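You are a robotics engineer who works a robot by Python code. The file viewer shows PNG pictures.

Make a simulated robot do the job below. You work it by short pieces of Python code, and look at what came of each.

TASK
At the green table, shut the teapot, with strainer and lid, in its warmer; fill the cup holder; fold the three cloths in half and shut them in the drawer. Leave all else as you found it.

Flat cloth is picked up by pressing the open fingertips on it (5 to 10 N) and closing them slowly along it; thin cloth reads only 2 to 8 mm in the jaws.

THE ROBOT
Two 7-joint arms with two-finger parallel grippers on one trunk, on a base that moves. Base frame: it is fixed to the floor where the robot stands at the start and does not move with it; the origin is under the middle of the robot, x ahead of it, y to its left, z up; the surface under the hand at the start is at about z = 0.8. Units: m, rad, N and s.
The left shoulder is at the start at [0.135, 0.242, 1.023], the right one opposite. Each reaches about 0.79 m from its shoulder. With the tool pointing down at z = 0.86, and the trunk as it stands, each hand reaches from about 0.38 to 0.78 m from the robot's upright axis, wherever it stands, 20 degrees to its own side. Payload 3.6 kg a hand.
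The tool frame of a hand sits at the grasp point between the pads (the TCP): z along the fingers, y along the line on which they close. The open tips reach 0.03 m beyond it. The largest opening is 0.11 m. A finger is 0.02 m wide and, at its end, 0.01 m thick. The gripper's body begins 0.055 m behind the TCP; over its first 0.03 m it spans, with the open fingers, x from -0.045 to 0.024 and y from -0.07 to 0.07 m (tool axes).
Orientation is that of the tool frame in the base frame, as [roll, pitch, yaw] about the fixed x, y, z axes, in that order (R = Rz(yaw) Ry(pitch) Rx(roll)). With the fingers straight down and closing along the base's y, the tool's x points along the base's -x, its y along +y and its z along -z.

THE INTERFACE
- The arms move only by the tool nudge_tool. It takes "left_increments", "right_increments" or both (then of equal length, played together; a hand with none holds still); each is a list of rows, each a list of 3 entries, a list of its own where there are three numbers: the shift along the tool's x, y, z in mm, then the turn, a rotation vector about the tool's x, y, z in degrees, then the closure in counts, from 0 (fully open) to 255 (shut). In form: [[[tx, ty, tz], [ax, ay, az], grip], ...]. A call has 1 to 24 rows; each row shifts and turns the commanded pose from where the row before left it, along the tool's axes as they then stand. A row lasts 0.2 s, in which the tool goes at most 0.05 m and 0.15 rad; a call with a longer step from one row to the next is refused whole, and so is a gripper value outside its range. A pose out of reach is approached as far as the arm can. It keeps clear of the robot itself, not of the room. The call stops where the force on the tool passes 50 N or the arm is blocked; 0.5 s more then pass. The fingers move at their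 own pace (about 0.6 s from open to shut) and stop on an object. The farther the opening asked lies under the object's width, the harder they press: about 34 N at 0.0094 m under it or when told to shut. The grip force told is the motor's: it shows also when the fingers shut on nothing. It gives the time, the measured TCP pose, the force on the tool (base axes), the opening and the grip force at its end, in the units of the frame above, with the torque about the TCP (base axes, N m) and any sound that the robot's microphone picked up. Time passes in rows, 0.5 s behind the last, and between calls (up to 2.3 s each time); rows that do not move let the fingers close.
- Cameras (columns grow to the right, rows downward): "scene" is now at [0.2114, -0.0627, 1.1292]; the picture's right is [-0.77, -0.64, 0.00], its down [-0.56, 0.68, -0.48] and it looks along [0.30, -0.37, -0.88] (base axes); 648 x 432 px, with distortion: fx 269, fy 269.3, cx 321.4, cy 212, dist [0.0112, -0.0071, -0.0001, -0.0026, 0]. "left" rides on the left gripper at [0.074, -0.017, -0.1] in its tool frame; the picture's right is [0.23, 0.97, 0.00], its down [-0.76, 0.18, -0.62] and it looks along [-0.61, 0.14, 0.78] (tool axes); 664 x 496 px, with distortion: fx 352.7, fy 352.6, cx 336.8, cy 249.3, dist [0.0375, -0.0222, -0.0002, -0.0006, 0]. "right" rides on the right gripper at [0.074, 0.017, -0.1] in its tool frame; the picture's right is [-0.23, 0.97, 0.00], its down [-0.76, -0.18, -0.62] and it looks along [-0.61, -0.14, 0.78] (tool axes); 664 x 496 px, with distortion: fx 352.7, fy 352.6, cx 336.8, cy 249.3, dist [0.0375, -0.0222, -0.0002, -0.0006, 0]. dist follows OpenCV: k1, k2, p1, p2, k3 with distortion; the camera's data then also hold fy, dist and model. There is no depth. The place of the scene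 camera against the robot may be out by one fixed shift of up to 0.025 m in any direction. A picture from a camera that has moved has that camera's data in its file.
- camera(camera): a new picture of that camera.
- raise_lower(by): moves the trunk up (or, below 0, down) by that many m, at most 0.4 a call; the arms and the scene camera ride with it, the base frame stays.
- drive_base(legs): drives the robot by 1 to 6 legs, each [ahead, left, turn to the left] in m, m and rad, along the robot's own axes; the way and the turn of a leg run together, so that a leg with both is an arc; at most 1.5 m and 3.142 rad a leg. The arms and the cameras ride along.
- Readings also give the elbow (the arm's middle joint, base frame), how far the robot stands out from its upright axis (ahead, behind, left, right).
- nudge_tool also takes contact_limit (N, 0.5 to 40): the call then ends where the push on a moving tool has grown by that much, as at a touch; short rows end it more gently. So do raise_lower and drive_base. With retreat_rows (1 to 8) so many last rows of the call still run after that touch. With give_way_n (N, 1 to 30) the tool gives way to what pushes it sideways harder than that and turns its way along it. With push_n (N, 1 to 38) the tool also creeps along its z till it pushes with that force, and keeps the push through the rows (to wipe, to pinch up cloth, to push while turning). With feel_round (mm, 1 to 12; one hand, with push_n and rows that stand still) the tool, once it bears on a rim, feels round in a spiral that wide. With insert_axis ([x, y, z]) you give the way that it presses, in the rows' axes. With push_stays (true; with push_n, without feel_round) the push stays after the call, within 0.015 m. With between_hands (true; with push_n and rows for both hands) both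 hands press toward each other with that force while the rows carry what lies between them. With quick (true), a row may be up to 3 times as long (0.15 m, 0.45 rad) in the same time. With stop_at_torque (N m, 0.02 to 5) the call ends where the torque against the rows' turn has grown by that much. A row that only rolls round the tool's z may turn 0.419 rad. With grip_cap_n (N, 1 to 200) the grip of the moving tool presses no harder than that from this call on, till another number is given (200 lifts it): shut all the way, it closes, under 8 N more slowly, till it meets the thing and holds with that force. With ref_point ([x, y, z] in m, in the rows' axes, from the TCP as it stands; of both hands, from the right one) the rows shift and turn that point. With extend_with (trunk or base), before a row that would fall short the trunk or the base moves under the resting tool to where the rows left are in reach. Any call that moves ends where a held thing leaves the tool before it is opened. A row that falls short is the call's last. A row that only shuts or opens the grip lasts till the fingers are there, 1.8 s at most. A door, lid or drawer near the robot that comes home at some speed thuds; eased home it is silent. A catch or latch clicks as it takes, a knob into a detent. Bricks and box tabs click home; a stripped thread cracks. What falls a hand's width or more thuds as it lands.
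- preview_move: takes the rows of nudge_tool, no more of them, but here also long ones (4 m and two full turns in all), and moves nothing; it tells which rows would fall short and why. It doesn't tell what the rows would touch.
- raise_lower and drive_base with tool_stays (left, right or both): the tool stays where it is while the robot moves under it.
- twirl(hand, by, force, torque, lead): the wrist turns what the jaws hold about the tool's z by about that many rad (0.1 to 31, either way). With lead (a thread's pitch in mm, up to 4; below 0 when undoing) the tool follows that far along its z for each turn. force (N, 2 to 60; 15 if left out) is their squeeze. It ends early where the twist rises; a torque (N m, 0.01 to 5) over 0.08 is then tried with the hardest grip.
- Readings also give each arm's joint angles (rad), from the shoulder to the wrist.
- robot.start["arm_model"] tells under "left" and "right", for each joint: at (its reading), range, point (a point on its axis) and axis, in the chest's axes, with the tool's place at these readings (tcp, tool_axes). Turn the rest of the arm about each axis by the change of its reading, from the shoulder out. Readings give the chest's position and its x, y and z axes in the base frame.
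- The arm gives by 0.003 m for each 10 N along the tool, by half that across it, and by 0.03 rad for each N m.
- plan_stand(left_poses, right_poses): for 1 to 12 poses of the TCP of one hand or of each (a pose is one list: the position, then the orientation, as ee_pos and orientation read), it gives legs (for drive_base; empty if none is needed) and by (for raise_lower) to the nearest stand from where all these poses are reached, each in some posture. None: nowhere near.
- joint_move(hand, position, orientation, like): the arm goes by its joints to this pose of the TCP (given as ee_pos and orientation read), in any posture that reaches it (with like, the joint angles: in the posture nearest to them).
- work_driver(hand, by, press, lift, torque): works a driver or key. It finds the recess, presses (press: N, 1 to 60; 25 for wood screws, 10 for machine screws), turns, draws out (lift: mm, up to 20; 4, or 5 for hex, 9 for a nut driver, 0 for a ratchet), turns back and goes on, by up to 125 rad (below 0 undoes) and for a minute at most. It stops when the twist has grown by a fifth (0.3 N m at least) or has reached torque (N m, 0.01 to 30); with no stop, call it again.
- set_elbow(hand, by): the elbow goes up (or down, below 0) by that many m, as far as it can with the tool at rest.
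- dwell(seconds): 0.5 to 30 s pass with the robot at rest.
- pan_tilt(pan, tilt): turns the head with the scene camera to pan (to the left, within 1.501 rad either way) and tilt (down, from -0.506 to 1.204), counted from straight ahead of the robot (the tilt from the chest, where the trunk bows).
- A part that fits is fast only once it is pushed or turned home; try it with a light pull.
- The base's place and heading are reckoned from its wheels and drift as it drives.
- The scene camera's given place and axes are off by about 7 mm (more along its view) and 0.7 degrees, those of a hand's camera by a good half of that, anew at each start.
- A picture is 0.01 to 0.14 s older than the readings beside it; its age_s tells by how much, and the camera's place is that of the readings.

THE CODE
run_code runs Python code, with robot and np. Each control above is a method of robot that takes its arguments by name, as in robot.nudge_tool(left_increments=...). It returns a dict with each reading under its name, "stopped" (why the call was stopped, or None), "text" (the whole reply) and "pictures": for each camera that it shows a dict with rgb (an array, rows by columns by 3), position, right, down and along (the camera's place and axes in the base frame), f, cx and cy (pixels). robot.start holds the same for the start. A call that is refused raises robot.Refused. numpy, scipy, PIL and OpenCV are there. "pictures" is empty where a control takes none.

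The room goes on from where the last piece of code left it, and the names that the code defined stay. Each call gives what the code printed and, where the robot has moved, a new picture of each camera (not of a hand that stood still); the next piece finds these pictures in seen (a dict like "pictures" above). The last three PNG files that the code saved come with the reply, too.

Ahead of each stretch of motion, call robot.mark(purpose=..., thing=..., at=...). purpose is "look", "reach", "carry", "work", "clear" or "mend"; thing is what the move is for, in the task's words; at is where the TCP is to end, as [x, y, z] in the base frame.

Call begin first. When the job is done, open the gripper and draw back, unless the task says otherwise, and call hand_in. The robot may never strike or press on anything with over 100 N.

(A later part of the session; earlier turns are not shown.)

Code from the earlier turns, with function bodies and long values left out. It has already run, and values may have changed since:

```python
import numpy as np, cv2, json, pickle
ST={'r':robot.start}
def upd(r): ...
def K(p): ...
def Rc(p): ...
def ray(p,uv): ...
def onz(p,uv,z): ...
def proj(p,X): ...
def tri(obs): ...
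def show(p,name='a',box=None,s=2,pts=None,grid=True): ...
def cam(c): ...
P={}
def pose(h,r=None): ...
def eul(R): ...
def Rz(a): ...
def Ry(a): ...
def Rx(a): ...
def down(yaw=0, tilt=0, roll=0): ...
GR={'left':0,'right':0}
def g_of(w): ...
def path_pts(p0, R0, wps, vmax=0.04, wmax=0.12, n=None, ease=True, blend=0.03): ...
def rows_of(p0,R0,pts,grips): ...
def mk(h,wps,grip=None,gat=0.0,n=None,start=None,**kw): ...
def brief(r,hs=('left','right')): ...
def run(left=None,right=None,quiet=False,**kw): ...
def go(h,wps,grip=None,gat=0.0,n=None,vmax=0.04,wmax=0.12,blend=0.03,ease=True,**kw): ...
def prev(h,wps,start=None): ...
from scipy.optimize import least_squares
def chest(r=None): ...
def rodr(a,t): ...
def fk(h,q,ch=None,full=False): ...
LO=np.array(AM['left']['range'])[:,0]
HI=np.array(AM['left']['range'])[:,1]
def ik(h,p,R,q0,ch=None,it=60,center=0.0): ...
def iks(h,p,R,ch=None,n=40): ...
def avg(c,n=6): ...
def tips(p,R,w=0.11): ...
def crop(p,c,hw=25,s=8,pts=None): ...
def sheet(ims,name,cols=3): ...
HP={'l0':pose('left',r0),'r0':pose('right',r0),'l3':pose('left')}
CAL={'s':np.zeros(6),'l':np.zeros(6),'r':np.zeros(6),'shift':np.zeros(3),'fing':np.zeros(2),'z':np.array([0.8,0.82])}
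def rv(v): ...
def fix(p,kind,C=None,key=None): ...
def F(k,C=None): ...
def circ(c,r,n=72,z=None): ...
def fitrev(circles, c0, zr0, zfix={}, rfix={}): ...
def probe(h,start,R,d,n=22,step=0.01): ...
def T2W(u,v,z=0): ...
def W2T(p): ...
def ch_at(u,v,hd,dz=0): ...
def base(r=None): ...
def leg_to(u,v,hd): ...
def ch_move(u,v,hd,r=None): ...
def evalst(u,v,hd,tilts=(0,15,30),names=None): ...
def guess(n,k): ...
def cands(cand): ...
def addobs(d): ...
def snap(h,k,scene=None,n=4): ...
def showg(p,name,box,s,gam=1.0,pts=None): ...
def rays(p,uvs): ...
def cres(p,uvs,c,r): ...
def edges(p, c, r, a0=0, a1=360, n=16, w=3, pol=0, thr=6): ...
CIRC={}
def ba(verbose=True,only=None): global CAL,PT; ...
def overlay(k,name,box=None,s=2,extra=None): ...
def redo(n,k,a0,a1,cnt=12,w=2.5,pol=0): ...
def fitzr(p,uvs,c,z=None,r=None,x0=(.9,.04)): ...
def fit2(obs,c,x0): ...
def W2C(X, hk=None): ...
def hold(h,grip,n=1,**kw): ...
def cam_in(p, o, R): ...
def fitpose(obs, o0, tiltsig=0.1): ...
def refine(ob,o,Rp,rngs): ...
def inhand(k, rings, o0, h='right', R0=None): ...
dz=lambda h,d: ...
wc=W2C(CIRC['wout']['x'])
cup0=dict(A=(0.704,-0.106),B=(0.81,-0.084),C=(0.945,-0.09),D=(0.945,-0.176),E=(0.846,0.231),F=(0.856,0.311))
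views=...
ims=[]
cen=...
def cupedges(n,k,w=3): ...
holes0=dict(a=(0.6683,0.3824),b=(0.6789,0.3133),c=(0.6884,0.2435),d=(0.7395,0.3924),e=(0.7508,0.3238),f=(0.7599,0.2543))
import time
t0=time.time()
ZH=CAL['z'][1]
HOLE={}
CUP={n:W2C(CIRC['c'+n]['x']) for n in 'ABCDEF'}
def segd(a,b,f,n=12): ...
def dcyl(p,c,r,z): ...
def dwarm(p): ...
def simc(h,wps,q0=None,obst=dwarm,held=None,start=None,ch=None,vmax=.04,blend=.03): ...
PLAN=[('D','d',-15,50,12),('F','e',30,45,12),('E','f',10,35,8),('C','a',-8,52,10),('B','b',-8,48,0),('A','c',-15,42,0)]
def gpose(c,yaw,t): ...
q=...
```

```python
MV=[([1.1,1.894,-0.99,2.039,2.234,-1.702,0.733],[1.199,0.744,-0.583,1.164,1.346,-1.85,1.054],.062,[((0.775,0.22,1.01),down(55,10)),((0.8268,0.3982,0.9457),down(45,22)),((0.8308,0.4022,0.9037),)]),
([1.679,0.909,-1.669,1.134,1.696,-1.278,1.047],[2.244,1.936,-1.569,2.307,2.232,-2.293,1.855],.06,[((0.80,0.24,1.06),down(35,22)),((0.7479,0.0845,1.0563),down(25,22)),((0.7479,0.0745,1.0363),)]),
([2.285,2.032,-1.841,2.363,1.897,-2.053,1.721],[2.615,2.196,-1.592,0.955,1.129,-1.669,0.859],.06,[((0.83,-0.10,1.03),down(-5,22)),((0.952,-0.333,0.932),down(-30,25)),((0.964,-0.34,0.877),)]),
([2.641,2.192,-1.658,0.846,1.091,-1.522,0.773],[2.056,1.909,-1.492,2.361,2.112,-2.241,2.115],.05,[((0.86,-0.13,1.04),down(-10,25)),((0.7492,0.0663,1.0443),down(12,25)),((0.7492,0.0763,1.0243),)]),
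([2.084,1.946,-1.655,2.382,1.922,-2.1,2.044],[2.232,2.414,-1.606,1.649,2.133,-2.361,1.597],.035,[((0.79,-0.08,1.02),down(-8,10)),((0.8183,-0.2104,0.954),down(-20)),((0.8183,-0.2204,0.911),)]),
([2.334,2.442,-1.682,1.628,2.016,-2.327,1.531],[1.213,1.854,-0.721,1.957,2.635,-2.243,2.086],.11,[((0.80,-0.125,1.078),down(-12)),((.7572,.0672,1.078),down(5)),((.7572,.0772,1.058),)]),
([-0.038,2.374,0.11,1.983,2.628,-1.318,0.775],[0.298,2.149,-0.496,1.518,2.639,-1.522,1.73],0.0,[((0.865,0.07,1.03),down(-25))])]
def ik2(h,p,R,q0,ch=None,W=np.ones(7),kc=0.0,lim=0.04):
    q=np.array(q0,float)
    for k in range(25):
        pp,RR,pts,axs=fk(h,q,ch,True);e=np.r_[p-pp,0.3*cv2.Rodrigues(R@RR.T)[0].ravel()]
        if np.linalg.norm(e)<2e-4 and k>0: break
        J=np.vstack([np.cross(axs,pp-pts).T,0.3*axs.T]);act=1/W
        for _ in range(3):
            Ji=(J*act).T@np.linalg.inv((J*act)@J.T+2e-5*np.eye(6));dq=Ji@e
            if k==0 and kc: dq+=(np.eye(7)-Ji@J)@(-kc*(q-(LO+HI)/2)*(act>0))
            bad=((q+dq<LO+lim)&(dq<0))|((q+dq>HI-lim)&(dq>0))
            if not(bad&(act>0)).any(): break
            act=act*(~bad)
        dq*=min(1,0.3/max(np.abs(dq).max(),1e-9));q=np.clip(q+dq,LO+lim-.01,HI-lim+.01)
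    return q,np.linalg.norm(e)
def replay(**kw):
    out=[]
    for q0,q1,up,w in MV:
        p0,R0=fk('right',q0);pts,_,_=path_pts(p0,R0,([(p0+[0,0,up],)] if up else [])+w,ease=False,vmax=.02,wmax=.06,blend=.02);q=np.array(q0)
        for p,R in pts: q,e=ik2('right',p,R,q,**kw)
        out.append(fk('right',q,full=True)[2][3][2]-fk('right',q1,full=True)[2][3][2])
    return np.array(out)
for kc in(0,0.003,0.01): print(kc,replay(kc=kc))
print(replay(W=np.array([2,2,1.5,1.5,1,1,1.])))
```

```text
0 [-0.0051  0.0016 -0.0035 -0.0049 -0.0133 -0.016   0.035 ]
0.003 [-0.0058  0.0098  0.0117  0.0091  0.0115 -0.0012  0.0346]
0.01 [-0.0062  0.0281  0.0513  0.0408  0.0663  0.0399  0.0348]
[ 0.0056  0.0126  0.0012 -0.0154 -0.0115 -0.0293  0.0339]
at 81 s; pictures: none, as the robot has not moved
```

```python
def elbow_sim(h,q,by,ch=None):
    q=np.array(q,float);p,R,J,_=fk(h,q,ch,True);z0=J[3][2]
    for i in range(300):
        pp,RR,pts,axs=fk(h,q,ch,True)
        if abs(pts[3][2]-z0)>=abs(by): break
        Jm=np.vstack([np.cross(axs,pp-pts).T,axs.T]);n=np.linalg.svd(Jm)[2][-1];n*=np.sign(by*(fk(h,q+.01*n,ch,True)[2][3][2]-pts[3][2]))
        q2,e=ik2(h,p,R,q+.02*n,ch)
        if e>1e-3 or np.min(np.minimum(q2-LO,HI-q2))<.045: break
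        q=q2
    return q
def simc(h,wps,q0=None,obst=dwarm,held=None,start=None,ch=None,blend=.03,verbose=True):
    q=np.array(q0 if q0 is not None else ST['r'][h+'_joint angles']);p0,R0=start if start else fk(h,q,ch)
    pts,_,_=path_pts(p0,R0,wps,ease=False,vmax=0.02,wmax=.06,blend=blend*0.5);sg=1 if h=='right' else -1
    err=0;m=9;da=dh=dc=9;jump=0
    for p,R in pts:
        qo=q;q,e=ik2(h,p,R,q,ch,kc=.001);jump=max(jump,np.abs(q-qo).max());err=max(err,e);m=min(m,np.min(np.minimum(q-LO,HI-q)));J=fk(h,q,ch,True)[2]
        da=min(da,segd(J[1],J[3],obst)-.05,segd(J[3],J[5],obst)-.045,segd(J[5],p-R[:,2]*.1,obst)-.05)
        hp=[(x,y,z) for x in(-.045,.024) for y in(-.062,0,.062) for z in(-.055,-.1)]+[(x,y,.03) for x in(-.01,.01) for y in(-.045,.045)]
        dh=min(dh,min(obst(p+R@np.array(v)) for v in hp),obst(p+R@np.array([.078,sg*.017,-.103]))-.028)
        if held is not None: dc=min(dc,obst(p+R@held-[0,0,.04])-.018,obst(p+R@held)-.025)
    if verbose: print(' err %.4f m %.2f jump %.2f arm %.3f hand %.3f held %.3f'%(err,m,jump,da,dh,dc),q.round(2),'elb',J[3].round(3))
    return q
def cup_ways(cn,hn,y0,y1,t,p,first=False):
    g0,R0=gpose(CUP[cn],y0,t);g1,R1=gpose(W2C(HOLE[hn])+[0,0,.034],y1,t);right=cn in 'ABCD'
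    if first: w1=[(p+[0,0,.05],),((.90,-.10,1.04),down(-8,t*.7)),(g0+[0,0,.08],R0),(g0,)]
    elif cn in 'CD': w1=[(p+[0,0,.07],),((.86,.23,1.02),down(25,t)),((.925,.03,1.03),down(5,t)),(g0+[0,0,.10],R0),(g0,)]
    elif right: w1=[(p+[0,0,.08],),((.745,.22,1.07),down(35,t*.5)),((.78,-.06,1.07),down(0,t)),(g0+[0,0,.13],R0),(g0,)]
    else: w1=[(p+[0,0,.05],),(g0+[0,0,.055],R0),(g0,)]
    if cn in 'CD': w2=[(g0+[0,0,.09],),((.925,.02,1.03),down(10,t)),((.86,.22,1.02),down(35,t)),(g1+[0,0,.08],R1),(g1,)]
    elif right: w2=[(g0+[0,0,.17],),((.77,-.05,1.11),down(0,t)),((.735,.20,1.11),down(30,t)),(g1+[0,0,.13],R1),(g1,)]
    else: w2=[(g0+[0,0,.065],),(g1+[0,0,.06],R1),(g1,)]
    return w1,w2
for by in(0.05,0.09,0.13):
    q=elbow_sim('right',ST['r']['right_joint angles'],by);print('raise',by,q.round(2),fk('right',q,full=True)[2][3])
    for i,pl in enumerate(PLAN):
        w1,w2=cup_ways(*pl,fk('right',q)[0],i==0);print(pl[:2]);q=simc('right',w1,q);q=simc('right',w2,q,held=np.array([0,0,.016]))
```

```text
raise 0.05 [ 0.93  1.99 -0.7   2.    2.45 -1.81  1.79] [ 0.6577 -0.1948  1.2202]
('D', 'd')
 err 0.0000 m 0.27 jump 0.07 arm 0.073 hand 0.017 held 9.000 [ 1.49  1.94 -1.78  1.16  2.07 -1.19  0.96] elb [ 0.653 -0.226  1.143]
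 err 0.0000 m 0.54 jump 0.07 arm -0.023 hand 0.055 held 0.040 [ 1.19  0.81 -0.84  1.4   1.62 -1.95  1.32] elb [0.683 0.075 1.011]
('F', 'e')
 err 0.0002 m 0.78 jump 0.06 arm -0.021 hand 0.095 held 9.000 [ 1.17  0.93 -0.76  1.12  1.57 -1.82  1.24] elb [0.699 0.042 1.026]
 err 0.0000 m 0.78 jump 0.09 arm -0.016 hand 0.084 held 0.136 [ 1.05  1.03 -0.79  1.64  1.69 -1.92  1.44] elb [0.703 0.006 1.02 ]
('E', 'f')
 err 0.0002 m 0.81 jump 0.06 arm -0.015 hand 0.033 held 9.000 [ 1.04  1.17 -0.79  1.37  1.76 -1.86  1.67] elb [ 0.713 -0.031  1.045]
 err 0.0000 m 0.73 jump 0.06 arm -0.005 hand 0.019 held 0.065 [ 0.97  1.23 -0.79  1.77  1.81 -1.87  1.58] elb [ 0.713 -0.051  1.049]
('C', 'a')
 err 0.0000 m 0.50 jump 0.07 arm 0.007 hand 0.019 held 9.000 [ 1.27  1.85 -1.56  1.26  2.07 -1.2   1.05] elb [ 0.674 -0.196  1.152]
 err 0.0000 m 0.53 jump 0.07 arm -0.037 hand 0.054 held 0.040 [ 1.13  0.79 -0.84  1.63  1.71 -2.09  1.57] elb [0.678 0.073 0.997]
('B', 'b')
 err 0.0000 m 0.04 jump 0.30 arm -0.026 hand 0.015 held 9.000 [ 2.32  2.28 -1.96  1.86  1.97 -2.1   1.65] elb [ 0.584 -0.268  1.019]
 err 0.0001 m 0.04 jump 0.22 arm 0.032 hand 0.015 held 0.021 [-0.93  2.22  0.74  1.7   2.14 -1.26  1.3 ] elb [0.704 0.057 1.189]
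('A', 'c')
 err 0.0001 m 0.05 jump 0.57 arm 0.057 hand 0.025 held 9.000 [ 1.81  2.47 -1.86  2.26  1.87 -1.65  1.73] elb [ 0.519 -0.323  1.108]
 err 0.0000 m 0.04 jump 0.16 arm 0.046 hand 0.030 held 0.021 [-0.73  2.04  0.53  1.91  2.04 -1.25  1.41] elb [ 0.714 -0.009  1.194]
raise 0.09 [ 0.72  2.11 -0.63  2.    2.46 -1.6   1.64] [ 0.6444 -0.1844  1.2619]
('D', 'd')
 err 0.0000 m 0.26 jump 0.07 arm 0.073 hand 0.017 held 9.000 [ 1.27  1.93 -1.7   1.16  2.18 -1.09  0.9 ] elb [ 0.659 -0.216  1.161]
 err 0.0000 m 0.44 jump 0.10 arm -0.043 hand 0.055 held 0.040 [ 1.06  0.7  -0.57  1.4   1.54 -2.13  1.32] elb [0.663 0.085 0.978]
('F', 'e')
 err 0.0002 m 0.59 jump 0.06 arm -0.043 hand 0.095 held 9.000 [ 1.06  0.83 -0.47  1.12  1.44 -1.97  1.23] elb [0.685 0.053 0.999]
 err 0.0000 m 0.57 jump 0.09 arm -0.044 hand 0.084 held 0.136 [ 0.88  0.89 -0.48  1.64  1.65 -2.14  1.46] elb [0.684 0.016 0.978]
('E', 'f')
 err 0.0002 m 0.59 jump 0.06 arm -0.043 hand 0.033 held 9.000 [ 0.86  1.06 -0.44  1.37  1.69 -2.05  1.7 ] elb [ 0.701 -0.023  1.009]
 err 0.0000 m 0.61 jump 0.07 arm -0.026 hand 0.019 held 0.065 [ 0.73  1.1  -0.43  1.77  1.8  -2.09  1.63] elb [ 0.7   -0.045  1.006]
('C', 'a')
 err 0.0000 m 0.35 jump 0.11 arm -0.009 hand 0.019 held 9.000 [ 1.07  1.85 -1.45  1.26  2.13 -1.13  1.02] elb [ 0.677 -0.189  1.164]
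 err 0.0000 m 0.36 jump 0.11 arm -0.044 hand 0.054 held 0.040 [ 1.01  0.69 -0.61  1.63  1.68 -2.29  1.59] elb [0.657 0.079 0.965]
('B', 'b')
 err 0.0002 m 0.04 jump 0.23 arm -0.044 hand 0.015 held 9.000 [ 2.37  2.29 -1.97  1.86  1.97 -2.15  1.67] elb [ 0.583 -0.265  1.011]
 err 0.0001 m 0.04 jump 0.22 arm 0.032 hand 0.015 held 0.021 [-0.93  2.22  0.74  1.7   2.14 -1.26  1.3 ] elb [0.704 0.057 1.189]
('A', 'c')
 err 0.0001 m 0.05 jump 0.57 arm 0.057 hand 0.025 held 9.000 [ 1.81  2.47 -1.86  2.26  1.87 -1.65  1.73] elb [ 0.519 -0.323  1.108]
 err 0.0000 m 0.04 jump 0.16 arm 0.046 hand 0.030 held 0.021 [-0.73  2.04  0.53  1.91  2.04 -1.25  1.41] elb [ 0.714 -0.009  1.194]
raise 0.13 [ 0.56  2.24 -0.61  2.    2.51 -1.41  1.48] [ 0.6295 -0.1661  1.3002]
('D', 'd')
 err 0.0000 m 0.21 jump 0.06 arm 0.073 hand 0.017 held 9.000 [ 1.08  1.92 -1.63  1.16  2.28 -1.01  0.84] elb [ 0.664 -0.206  1.174]
 err 0.0002 m 0.13 jump 0.23 arm 0.093 hand 0.055 held 0.040 [-0.96  2.43  0.6   1.4   2.15 -0.97  1.04] elb [0.678 0.113 1.2  ]
('F', 'e')
 err 0.0000 m 0.13 jump 0.05 arm 0.076 hand 0.095 held 9.000 [-1.02  2.28  0.56  1.12  2.29 -1.03  0.98] elb [0.701 0.075 1.173]
 err 0.0000 m 0.18 jump 0.09 arm 0.089 hand 0.084 held 0.136 [-0.8   2.26  0.47  1.64  1.99 -0.94  1.2 ] elb [0.698 0.054 1.213]
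('E', 'f')
 err 0.0000 m 0.32 jump 0.06 arm 0.042 hand 0.033 held 9.000 [-0.78  2.13  0.34  1.37  2.23 -1.05  1.37] elb [0.711 0.017 1.196]
 err 0.0000 m 0.43 jump 0.06 arm 0.032 hand 0.019 held 0.065 [-0.63  2.1   0.33  1.77  1.98 -1.03  1.34] elb [ 0.709 -0.002  1.214]
('C', 'a')
 err 0.0000 m 0.47 jump 0.13 arm 0.034 hand 0.019 held 9.000 [ 0.89  1.86 -1.35  1.26  2.19 -1.07  0.98] elb [ 0.679 -0.181  1.175]
 err 0.0001 m 0.09 jump 0.23 arm 0.094 hand 0.054 held 0.040 [-0.89  2.47  0.58  1.63  2.06 -0.95  1.25] elb [0.67  0.118 1.218]
('B', 'b')
 err 0.0000 m 0.10 jump 0.14 arm 0.032 hand 0.015 held 9.000 [ 1.33  2.13 -1.64  1.86  2.03 -1.26  1.35] elb [ 0.617 -0.257  1.183]
 err 0.0000 m 0.11 jump 0.10 arm 0.032 hand 0.015 held 0.021 [-0.8   2.35  0.49  1.7   2.24 -1.07  1.18] elb [0.687 0.078 1.224]
('A', 'c')
 err 0.0000 m 0.04 jump 0.14 arm 0.057 hand 0.025 held 9.000 [ 1.74  2.46 -1.85  2.26  1.86 -1.58  1.71] elb [ 0.523 -0.322  1.123]
 err 0.0000 m 0.04 jump 0.16 arm 0.046 hand 0.030 held 0.021 [-0.73  2.04  0.53  1.91  2.04 -1.24  1.4 ] elb [ 0.714 -0.009  1.195]
at 81 s; pictures: none, as the robot has not moved
```

```python
robot.mark(purpose='work',thing='warmer lid',at=[0.7578,0.0772,1.015])
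r=run(right=[[[0,0,1.3],[0,0,0],GR['right']]]*2)
robot.mark(purpose='clear',thing='warmer lid',at=[0.7578,0.0772,1.025])
r=run(right=[[[0,0,-1],[0,0,0],g_of(0.066)],[[0,0,0],[0,0,0],g_of(0.066)],[[0,0,-8],[0,0,0],g_of(0.066)]],quiet=True)
r=upd(robot.set_elbow(hand='right',by=0.15));brief(r,['right'])
q=np.array(r['right_joint angles'])
for by in(0.0,-0.03):
    q=elbow_sim('right',r['right_joint angles'],by) if by else np.array(r['right_joint angles'])
    for i,pl in enumerate(PLAN[:1]):
        w1,w2=cup_ways(*pl,fk('right',q)[0],i==0);print(pl[:2]);q=simc('right',w1,q);q=simc('right',w2,q,held=np.array([0,0,.016]))
snap('right','r29','s29');show(P['s29'],'b',(260,90,390,250),7)
```

```text
right pos [0.7571, 0.0774, 1.0173] rpy [3.142, -0.002, -3.049] F [-0.4, 0.4, 6.7] M [0.05, -0.08, 0.01] w 0.0287 gf 30.3 elb [0.67, -0.197, 1.17] q [1.3, 1.864, -0.927, 2.002, 2.471, -2.07, 1.967]
right joints allow a turn about the tool's z of: [1.92, -5.585] | robot x, y, heading: [0.1497, -0.0205, 1.165] | chest position: [0.1794, 0.0484, 1.1273] | t 82.1
right pos [0.7579, 0.0775, 1.0242] rpy [-3.14, 0.002, -3.047] F [-0.2, -0.7, 0.2] M [0.1, -0.03, 0.0] w 0.0657 gf 0.1 elb [0.6179, -0.1511, 1.324] q [0.48, 2.323, -0.602, 1.997, 2.564, -1.326, 1.391]
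robot x, y, heading: [0.1497, -0.0205, 1.165] | chest position: [0.1803, 0.048, 1.1274] | t 84.8
('D', 'd')
 err 0.0000 m 0.16 jump 0.06 arm 0.079 hand 0.022 held 9.000 [ 0.97  1.92 -1.59  1.16  2.34 -0.96  0.8 ] elb [ 0.667 -0.2    1.181]
 err 0.0000 m 0.10 jump 0.12 arm 0.093 hand 0.055 held 0.040 [-0.93  2.46  0.54  1.4   2.2  -0.93  1.01] elb [0.674 0.118 1.206]
('D', 'd')
 err 0.0000 m 0.21 jump 0.06 arm 0.079 hand 0.022 held 9.000 [ 1.14  1.93 -1.65  1.16  2.24 -1.03  0.86] elb [ 0.662 -0.21   1.17 ]
 err 0.0001 m 0.33 jump 0.37 arm -0.035 hand 0.055 held 0.040 [ 1.01  0.62 -0.43  1.4   1.49 -2.23  1.31] elb [0.649 0.092 0.962]
at 85 s; pictures: scene, right, b.png
```

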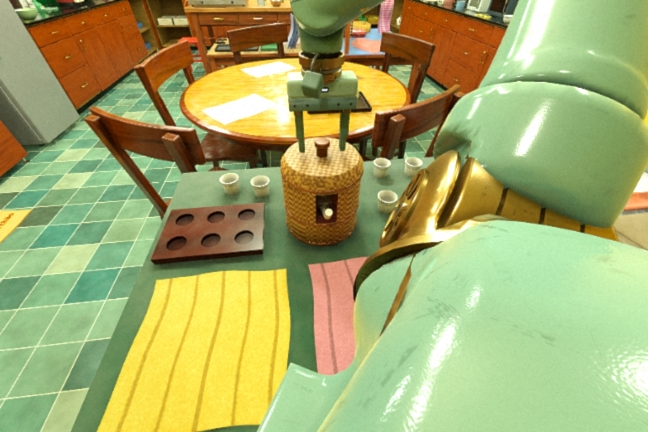

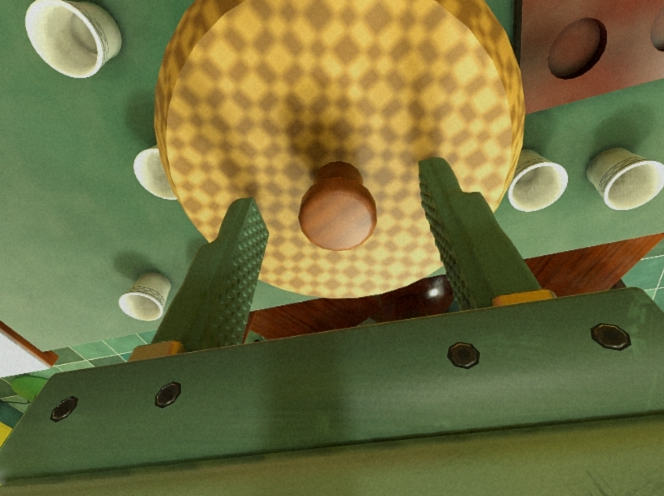

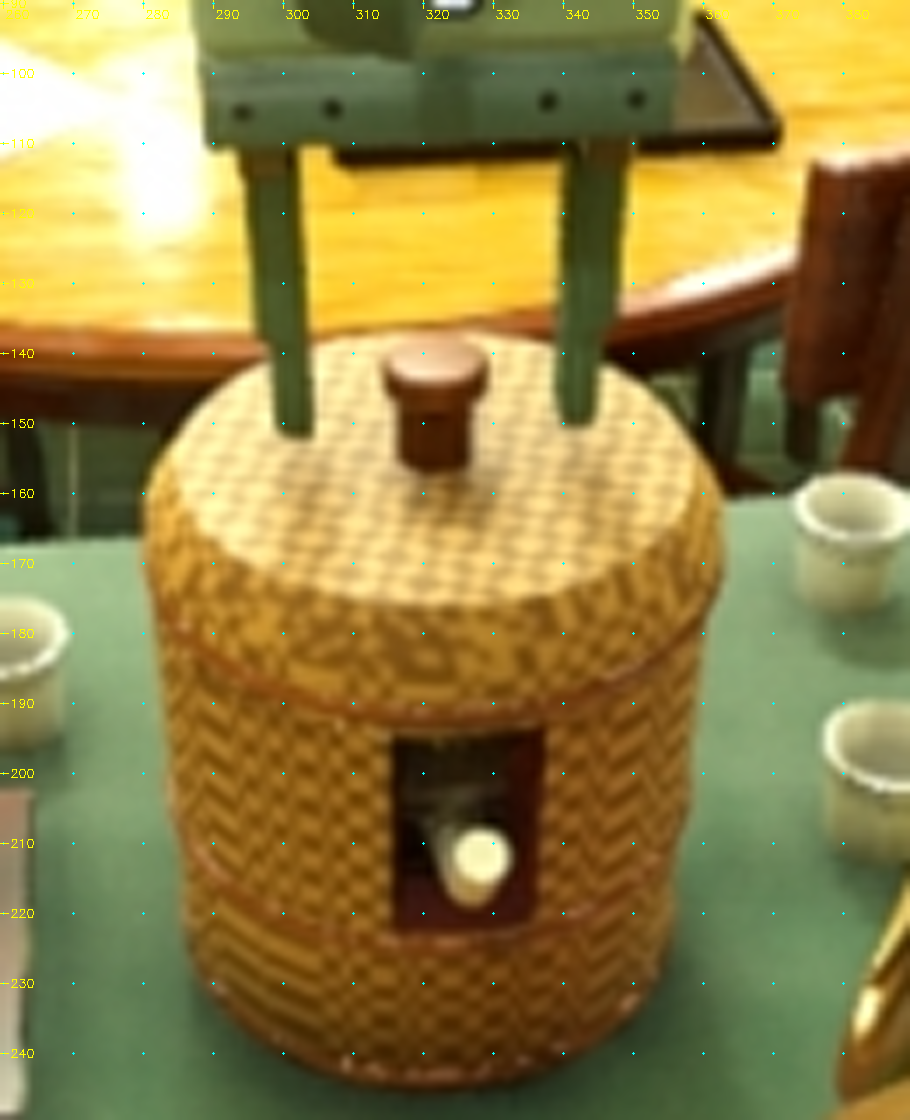

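```python
CUP['D']=W2C(CIRC['cD']['x'])-np.array([-.001,.002,.001])
pl=PLAN[0];w1,w2=cup_ways(*pl,pose('right')[0],True);g0,R0=gpose(CUP['D'],pl[2],pl[4])
w1=[(pose('right')[0]+[0,0,.04],),((.89,-.10,1.05),down(-8,8)),(g0+[0,0,.07],R0),(g0,)]
simc('right',w1)
robot.mark(purpose='reach',thing='cup',at=[float(v) for v in g0])
go('right',w1,grip=g_of(0.07),vmax=0.035,blend=0.02)
def cupfit(k,o0,tilt=0.1,r=.024):
    p=fix(P[k],k[0]);o=np.array(o0,float);Rp=np.eye(3)
    for w_ in(10,4,2):
        E=edges(cam_in(p,o,Rp),(0,0,0),r,0,360,36,w_,-1,thr=20);o,Rp,e=fitpose([(p,E,0,r)],o,tilt if w_<10 else 0.002)
    return o,Rp,e,p
snap('right','r30');o,Rp,e,p_=cupfit('r30',CUP['D']);tp,tR=HP['r30'];print(o,CUP['D'],Rp[:,2],e,tR.T@(o-tp))
show(p_,'a',(220,80,460,290),4,proj(p_,circ((0,0,0),.024)@Rp.T+o))
```

```text
err 0.0000 m 0.18 jump 0.06 arm 0.079 hand 0.016 held 9.000 [ 0.98  1.92 -1.6   1.14  2.34 -0.97  0.8 ] elb [ 0.667 -0.2    1.179]
right pos [0.9564, -0.1837, 0.855] rpy [-3.141, 0.206, 2.876] F [-0.5, -0.3, -0.1] M [0.04, -0.08, 0.01] w 0.0697 gf 0.0 elb [0.6631, -0.207, 1.173] q [1.093, 1.927, -1.646, 1.15, 2.286, -1.011, 0.831]
right joints allow a turn about the tool's z of: [2.443, -4.014] | robot x, y, heading: [0.1497, -0.0205, 1.165] | chest position: [0.1804, 0.0484, 1.1267] | t 88.7
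[ 0.9633 -0.1832  0.842 ] [ 0.9618 -0.1835  0.8402] [-0.0033 -0.0027  1.    ] 0.10900041257182513 [-0.0037  0.0023  0.0141]
at 89 s; pictures: scene, right, a.png
```

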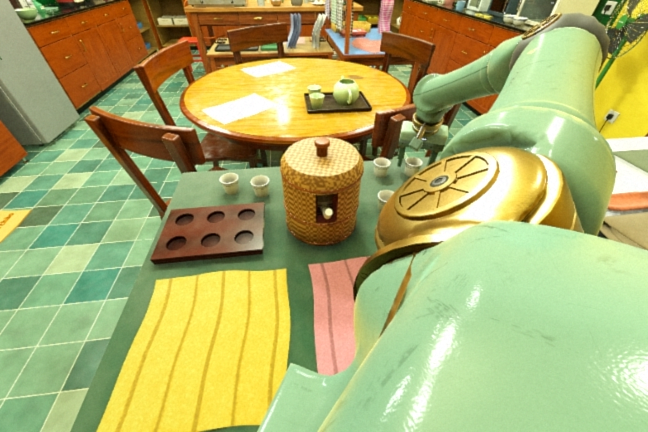

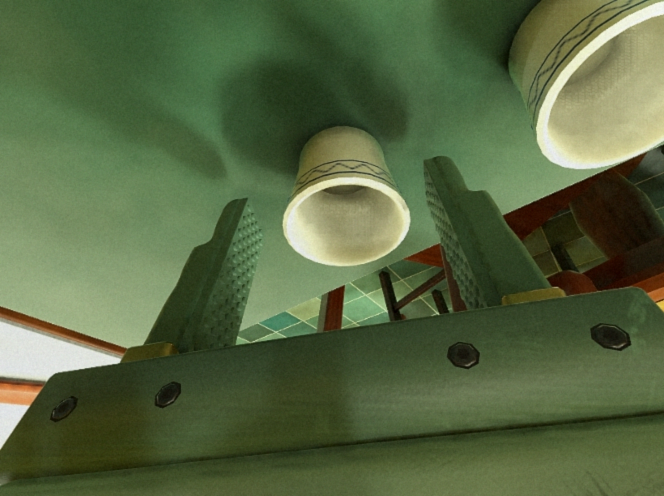

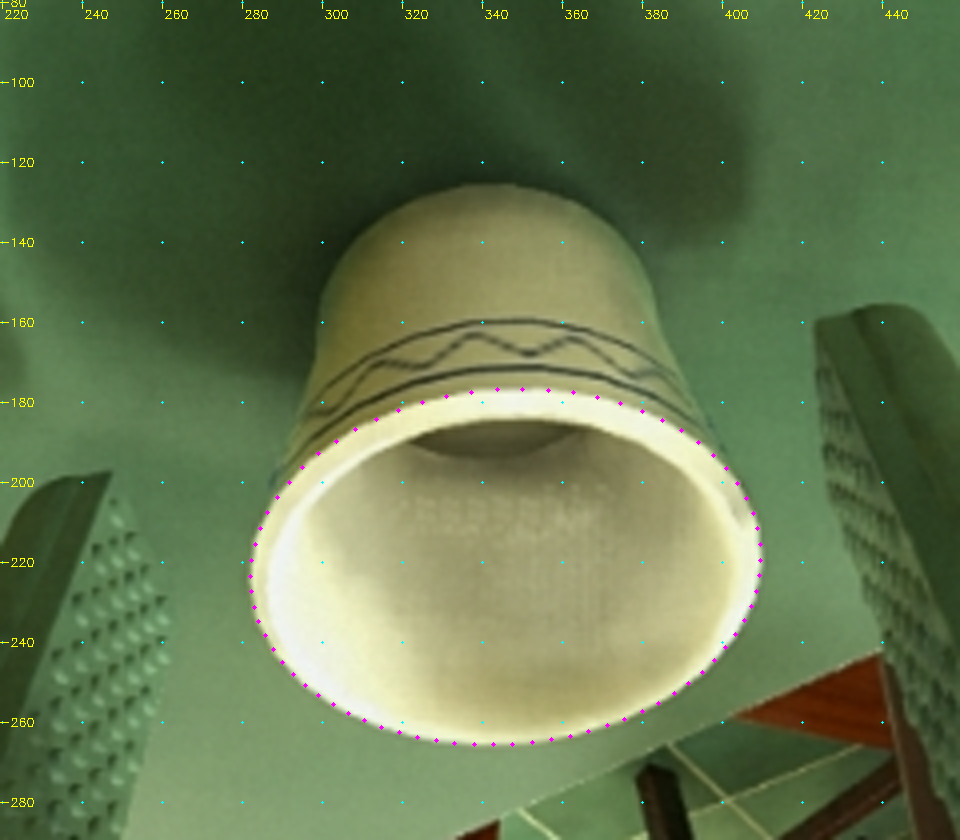

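```python
def close_cup(o,tp,tR):
    d=tR.T@(o-tp);sh=[float((d[0]+0.0005)*1000),float(d[1]*1000),0.]
    if np.hypot(sh[0],sh[1])<1.2: sh=[0.,0.,0.]
    return run(right=[[sh,[0,0,0],g_of(0.058)],[[0,0,0],[0,0,0],g_of(0.043)],[[0,0,0],[0,0,0],g_of(0.043)],[[0,0,0],[0,0,0],g_of(0.043)]])
r=close_cup(o,tp,tR)
def carry_ways(cn,hn,y1,t,ih,high=True):
    p,R=pose('right');R1=down(y1,t);hov=W2C(HOLE[hn])+[0,0,0.0415+0.012]-R1@ih
    if cn in 'CD': w=[(p+[0,0,.10],),((.885,-.05,1.085),down(0,t)),((.81,.20,1.10),down(35,t)),(hov+[0,0,.09],R1),(hov,)]
    elif cn in 'AB': w=[(p+[0,0,.17],),((.77,-.05,1.11),down(0,t)),((.735,.20,1.11),down(30,t)),(hov+[0,0,.11],R1),(hov,)]
    else: w=[(p+[0,0,.06],),(hov+[0,0,.035],R1),(hov,)]
    return w,hov,R1
snap('right','r31');o,Rp,e,p_=cupfit('r31',o);tp,tR=HP['r31'];ih=tR.T@(o-tp);print(ih,Rp[:,2],e)
w,hov,R1=carry_ways('D','d',50,12,ih)
q=np.array(ST['r']['right_joint angles'])
for by in(0,-0.02,-0.04): simc('right',w,elbow_sim('right',q,by) if by else q,held=ih)
rows=mk('right',w,vmax=0.04,blend=0.03);print(len(rows),robot.preview_move(right_increments=rows[:24])['text'])
```

```text
right pos [0.9599, -0.1824, 0.8562] rpy [-3.14, 0.206, 2.876] F [-0.7, -1.0, 0.9] M [0.06, 0.01, 0.01] w 0.0466 gf 12.9 elb [0.665, -0.2039, 1.171] q [1.091, 1.915, -1.637, 1.129, 2.29, -1.025, 0.829]
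right joints allow a turn about the tool's z of: [2.443, -4.014] | robot x, y, heading: [0.1497, -0.0205, 1.165] | chest position: [0.1802, 0.0484, 1.1268] | t 89.5
[-0.0017 -0.0005  0.0157] [-0.015  -0.0185  0.9997] 0.5506515520540632
 err 0.0000 m 0.08 jump 0.08 arm 0.133 hand 0.075 held 0.037 [-0.86  2.48  0.48  1.42  2.26 -0.92  0.98] elb [0.668 0.117 1.223]
 err 0.0000 m 0.16 jump 0.15 arm 0.130 hand 0.075 held 0.037 [-0.92  2.41  0.62  1.42  2.16 -1.03  1.06] elb [0.68  0.106 1.206]
 err 0.0001 m 0.05 jump 0.35 arm -0.022 hand 0.075 held 0.037 [ 0.97  0.44 -0.15  1.42  1.42 -2.52  1.34] elb [0.615 0.12  0.939]
25 every row is in reach
at 90 s; pictures: scene, right
```

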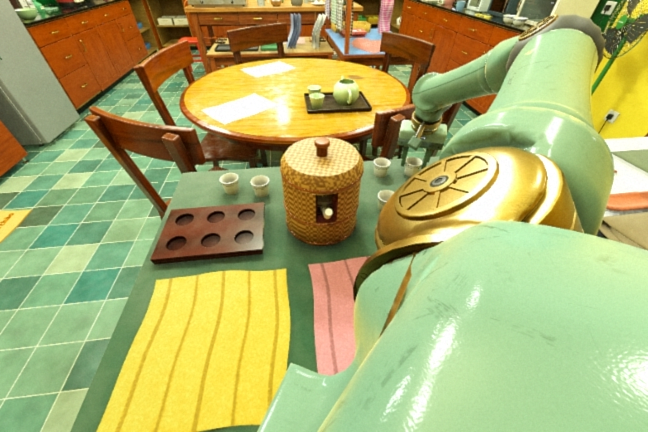

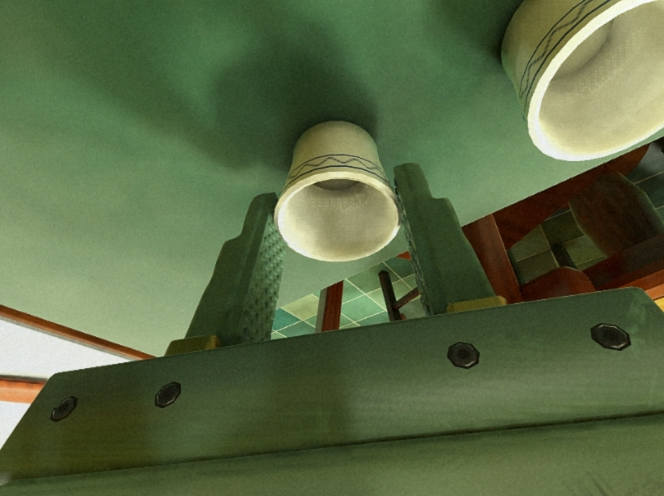

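```python
p,R=pose('right')
def robust(w,held=None,bys=(0,-0.02,-0.04,-0.06)):
    q=np.array(ST['r']['right_joint angles'])
    for by in bys: simc('right',w,elbow_sim('right',q,by) if by else q,held=held)
for v1,v2,ya,yb in[((.84,-.08,1.11),(.77,.19,1.11),0,35),((.86,-.08,1.14),(.79,.19,1.14),0,35),((.84,-.08,1.11),(.77,.19,1.11),-15,15),((.84,-.08,1.11),(.77,.19,1.11),25,50)]:
    w=[(p+[0,0,.10],),(v1,down(ya,12)),(v2,down(yb,12)),(hov+[0,0,.09],R1),(hov,)];print(v1,ya,len(mk('right',w,vmax=.046)));robust(w,ih,(0,-.04,-.06))
```

```text
(0.84, -0.08, 1.11) 0 23
 err 0.0000 m 0.06 jump 0.08 arm 0.143 hand 0.066 held 0.031 [-0.84  2.51  0.43  1.42  2.3  -0.89  0.95] elb [0.663 0.121 1.229]
 err 0.0000 m 0.18 jump 0.17 arm 0.127 hand 0.066 held 0.031 [-0.94  2.39  0.67  1.42  2.13 -1.06  1.08] elb [0.683 0.103 1.201]
 err 0.0002 m 0.18 jump 0.34 arm 0.123 hand 0.066 held 0.031 [-0.97  2.36  0.74  1.42  2.1  -1.1   1.11] elb [0.687 0.098 1.193]
(0.86, -0.08, 1.14) 0 24
 err 0.0000 m 0.04 jump 0.07 arm 0.145 hand 0.094 held 0.067 [-0.84  2.52  0.41  1.42  2.32 -0.88  0.94] elb [0.661 0.123 1.231]
 err 0.0000 m 0.16 jump 0.12 arm 0.129 hand 0.094 held 0.067 [-0.92  2.4   0.64  1.42  2.15 -1.04  1.07] elb [0.681 0.105 1.205]
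 err 0.0000 m 0.19 jump 0.17 arm 0.125 hand 0.094 held 0.067 [-0.96  2.37  0.71  1.42  2.11 -1.08  1.1 ] elb [0.686 0.1   1.196]
(0.84, -0.08, 1.11) -15 23
 err 0.0000 m 0.07 jump 0.07 arm 0.143 hand 0.065 held 0.031 [-0.85  2.5   0.45  1.42  2.29 -0.9   0.97] elb [0.665 0.12  1.227]
 err 0.0000 m 0.19 jump 0.12 arm 0.125 hand 0.065 held 0.031 [-0.95  2.38  0.7   1.42  2.12 -1.08  1.1 ] elb [0.685 0.1   1.197]
 err 0.0000 m 0.16 jump 0.18 arm 0.119 hand 0.065 held 0.031 [-0.99  2.35  0.78  1.42  2.08 -1.13  1.12] elb [0.69  0.096 1.188]
(0.84, -0.08, 1.11) 25 24
 err 0.0000 m 0.04 jump 0.09 arm 0.143 hand 0.064 held 0.031 [-0.84  2.52  0.41  1.42  2.32 -0.88  0.94] elb [0.661 0.123 1.231]
 err 0.0001 m 0.16 jump 0.25 arm 0.129 hand 0.064 held 0.031 [-0.92  2.4   0.64  1.42  2.15 -1.04  1.07] elb [0.681 0.104 1.204]
 err 0.0001 m 0.05 jump 0.33 arm -0.022 hand 0.064 held 0.031 [ 0.97  0.41 -0.11  1.42  1.39 -2.55  1.33] elb [0.607 0.125 0.935]
at 90 s; pictures: none, as the robot has not moved
```

```python
w=[(p+[0,0,.10],),((.84,-.08,1.11),down(-12,12)),((.77,.19,1.11),down(20,12)),(hov+[0,0,.09],R1),(hov,)]
robot.mark(purpose='carry',thing='cup',at=[float(v) for v in hov-[0,0,.02]])
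go('right',w,vmax=0.045,blend=0.035)
def holefit(k,hn):
    # fit the visible holes in picture k; returns the target hole's place in reported coordinates
    p=fix(P[k],k[0]);est={}
    for n in HOLE:
        c0=W2C(HOLE[n]);x=c0[:2].copy()
        if n in FULL: continue
        try:
            for w_ in(7,3,2):
                E=edges(p,(x[0],x[1],c0[2]),.0202,0,360,48,w_,0,thr=8)
                E=np.array([u for u in E if MASK[int(round(u[1])),int(round(u[0]))]==0])
                if len(E)<10: raise ValueError
                s=least_squares(lambda x:cres(p,E,(x[0],x[1],c0[2]),.0202),x,x_scale=.002,loss='cauchy',f_scale=.7);x=s.x
            est[n]=(x-c0[:2],len(E),int((np.abs(s.fun)<.8).sum()))
        except ValueError: pass
    return est,p
FULL=set()
snap('right','r32','s32');o,Rp,e,p_=cupfit('r32',pose('right')[0]+pose('right')[1]@ih);tp,tR=HP['r32'];print(o,Rp[:,2],e,tR.T@(o-tp))
pts=np.vstack([circ((0,0,0),.024)@Rp.T+o,circ((0,0,-.040),.018,36)@Rp.T+o]+[circ(W2C(HOLE[n]),.0202,36) for n in HOLE])
show(p_,'a',(0,0,664,300),2,proj(p_,pts));show(p_,'b',(230,40,450,280),5,proj(p_,pts))
```

```text
right pos [0.7326, 0.3901, 0.8827] rpy [-3.141, 0.208, -2.272] F [-0.3, -0.7, -0.5] M [0.1, -0.04, 0.02] w 0.0466 gf 14.1 elb [0.68, 0.1059, 1.207] q [-0.918, 2.412, 0.616, 1.426, 2.157, -1.018, 1.07]
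right joints allow a turn about the tool's z of: [2.094, -4.189] | robot x, y, heading: [0.1497, -0.0205, 1.165] | chest position: [0.1801, 0.0484, 1.1275] | t 94.6
[0.7352 0.3925 0.8684] [ 0.0054 -0.0184  0.9998] 0.4818733373405718 [-0.0005 -0.0004  0.0147]
at 95 s; pictures: scene, right, a.png, b.png
```

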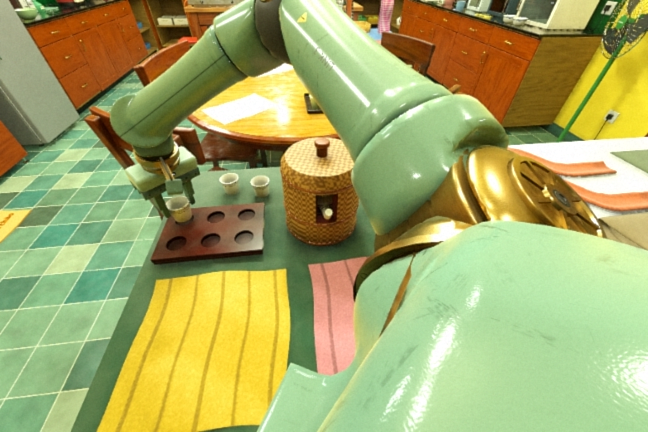

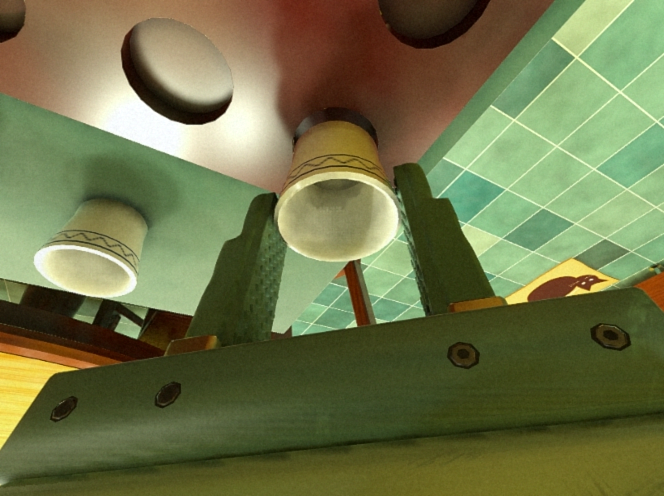

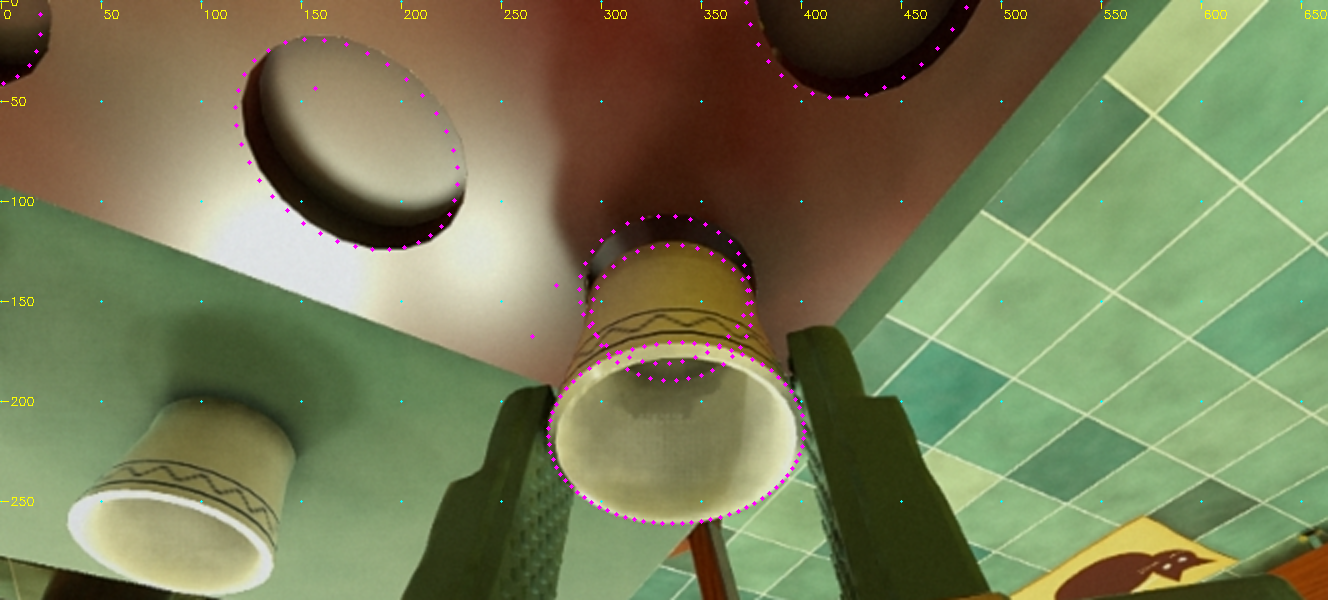

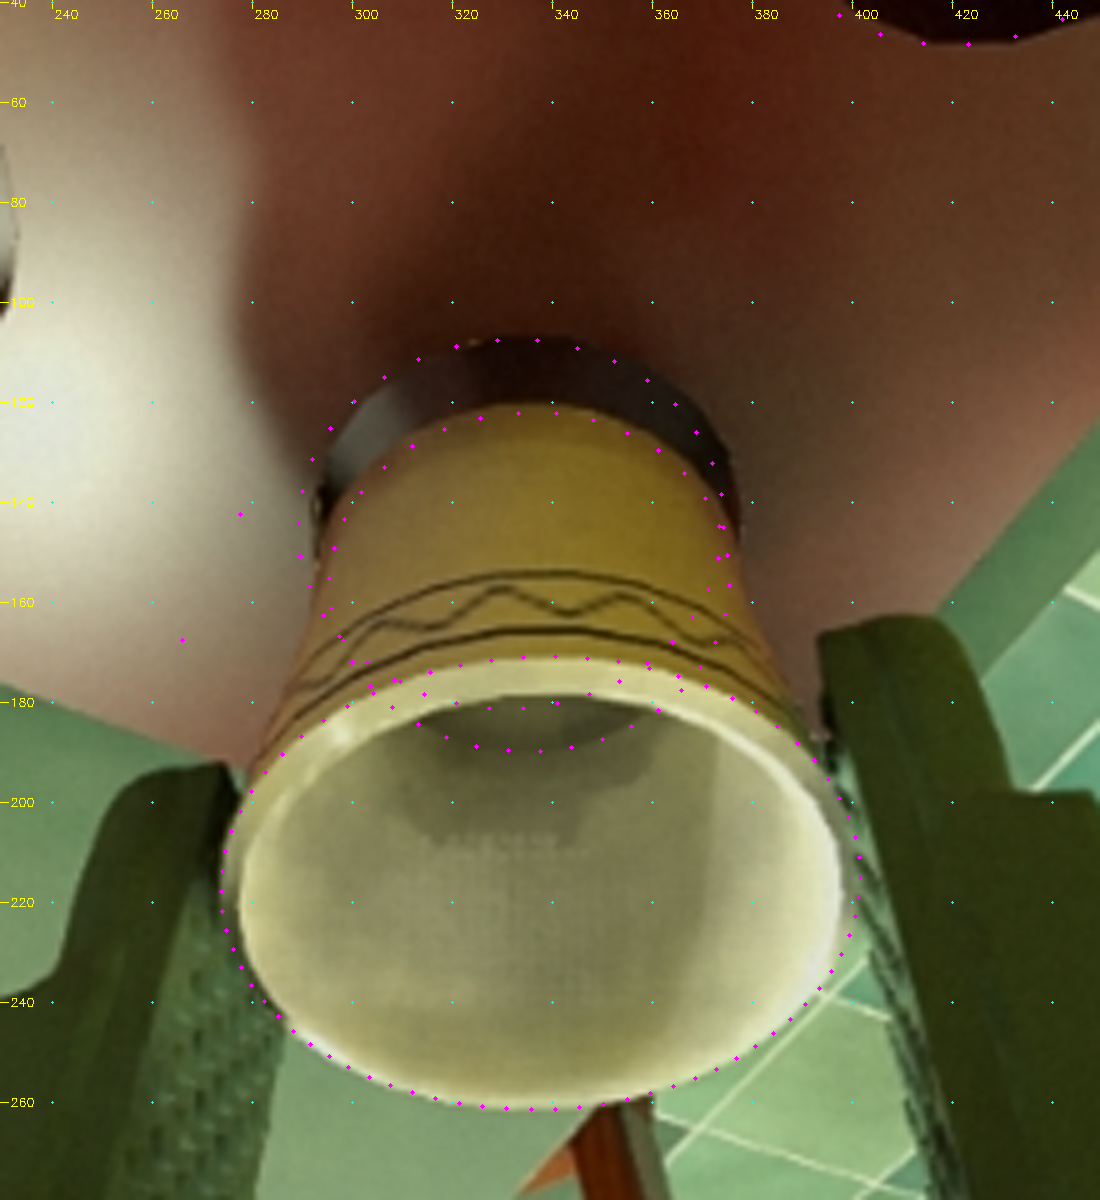

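```python
def heading(R): return np.degrees(np.arctan2(-R[0,1],R[1,1]))
def measure_place(k,hn,ih):
    tp,tR=HP[k];o,Rp,e,p=cupfit(k,tp+tR@ih,0.03);yaw=heading(tR)
    pc=cam_in(p,o,Rp);E=edges(pc,(0,0,-.0405),.0185,yaw+125,yaw+235,14,4,-1,thr=8)
    fo=least_squares(lambda x:np.r_[cres(pc,E,(x[0],x[1],-.0405),.0185),x/.002],[0,0],x_scale=.002,loss='soft_l1',f_scale=.5).x
    foot=o+Rp@np.r_[fo,-.0415]
    M=np.zeros(p['rgb'].shape[:2],np.uint8)
    def blob(pts): cv2.fillConvexPoly(M,cv2.convexHull(np.clip(proj(p,pts),-2000,2000).astype(np.int32)),1)
    blob(np.vstack([circ((0,0,0),.026)@Rp.T+o,circ((0,0,-.0415),.0205)@Rp.T+o]))
    for n in FULL:
        c_=W2C(HOLE[n])
        if (np.array(c_)-p['position'])@p['along']>0.06: blob(np.vstack([circ(c_+[0,0,.034],.028),circ(c_,.023)]))
    M[158:,:]|=(np.abs(np.arange(664)-337)<170).astype(np.uint8)[None,:];M[280:]=1
    x=np.zeros(3)
    for w_ in(7,3,2):
        ob=[]
        for n in HOLE:
            if n in FULL: continue
            c_=W2C(HOLE[n])+x
            if (c_-p['position'])@p['along']<0.06: continue
            E=[u for u in edges(p,c_,.0202,0,360,48,w_,1,thr=4) if M[int(round(u[1])),int(round(u[0]))]==0]
            if len(E)>3: ob.append((n,np.array(E)))
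        s=least_squares(lambda x:np.concatenate([cres(p,E,W2C(HOLE[n])+x,.0202) for n,E in ob]+[x/np.array([.003,.003,.0008])]),x,x_scale=.002,loss='cauchy',f_scale=1);x=s.x
    hole=W2C(HOLE[hn])+x;d=hole-foot
    print('tilt',Rp[:2,2],'foot',foot,'hole',hole,'shift',x,'d',d,[(n,len(E)) for n,E in ob],'inl',np.mean(np.abs(s.fun)<1))
    pts=np.vstack([circ((0,0,0),.024)@Rp.T+o,circ((*fo,-.0405),.0185,36)@Rp.T+o]+[circ(W2C(HOLE[n])+x,.0202,36) for n in HOLE if (W2C(HOLE[n])-p['position'])@p['along']>0.06])
    show(p,'a',(0,0,664,300),2,proj(p,pts));return d
d=measure_place('r32','d',ih)
```

```text
tilt [ 0.0052 -0.0157] foot [0.735 0.393 0.827] hole [0.7362 0.3948 0.817 ] shift [-0.0013  0.0012  0.0003] d [ 0.0012  0.0018 -0.01  ] [('a', 19), ('d', 12), ('e', 48), ('f', 7)] inl 0.8764044943820225
at 95 s; pictures: a.png
```

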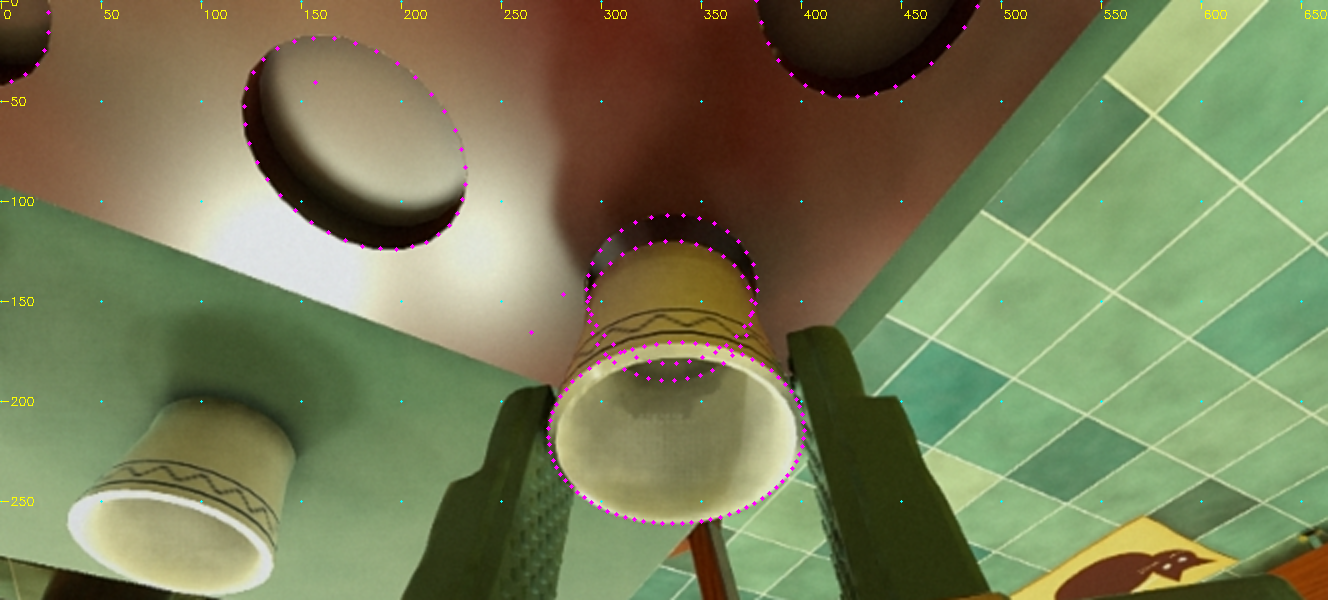

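```python
def set_down(d):
    p,R=pose('right');n=int(np.ceil((-d[2]+0.0115)/0.0045))
    r=go('right',[(p+[d[0],d[1],d[2]*0.6],R),(p+[d[0],d[1],d[2]-0.0115],)],n=n,ease=False,blend=0.001,contact_limit=2.5)
    dzz=pose('right')[0][2]-p[2]-d[2];print('depth under the top %.4f'%-dzz);return -dzz
dep=set_down(d);snap('right','r33');show(P['r33'],'a',(230,40,450,280),4)
```

```text
STOPPED: stopped in row 5 (right hand): the force on the tool changed by as much as was asked; the commanded pose now lies on the row's line, as far along as the tool got
right pos [0.7346, 0.3919, 0.8646] rpy [3.141, 0.207, -2.264] F [-0.5, -0.2, -0.3] M [0.03, -0.06, 0.0] w 0.0466 gf 13.8 elb [0.68, 0.1129, 1.196] q [-0.969, 2.424, 0.62, 1.396, 2.142, -0.981, 1.044]
right joints allow a turn about the tool's z of: [2.094, -4.189] | robot x, y, heading: [0.1497, -0.0205, 1.165] | chest position: [0.18, 0.0483, 1.1274] | stopped in row 5 (right hand): the force on the tool changed by as much as was asked; the commanded pose now lies on the row's line, as far along as the tool got | t 96.3
depth under the top 0.0081
at 96 s; pictures: scene, right, a.png
```

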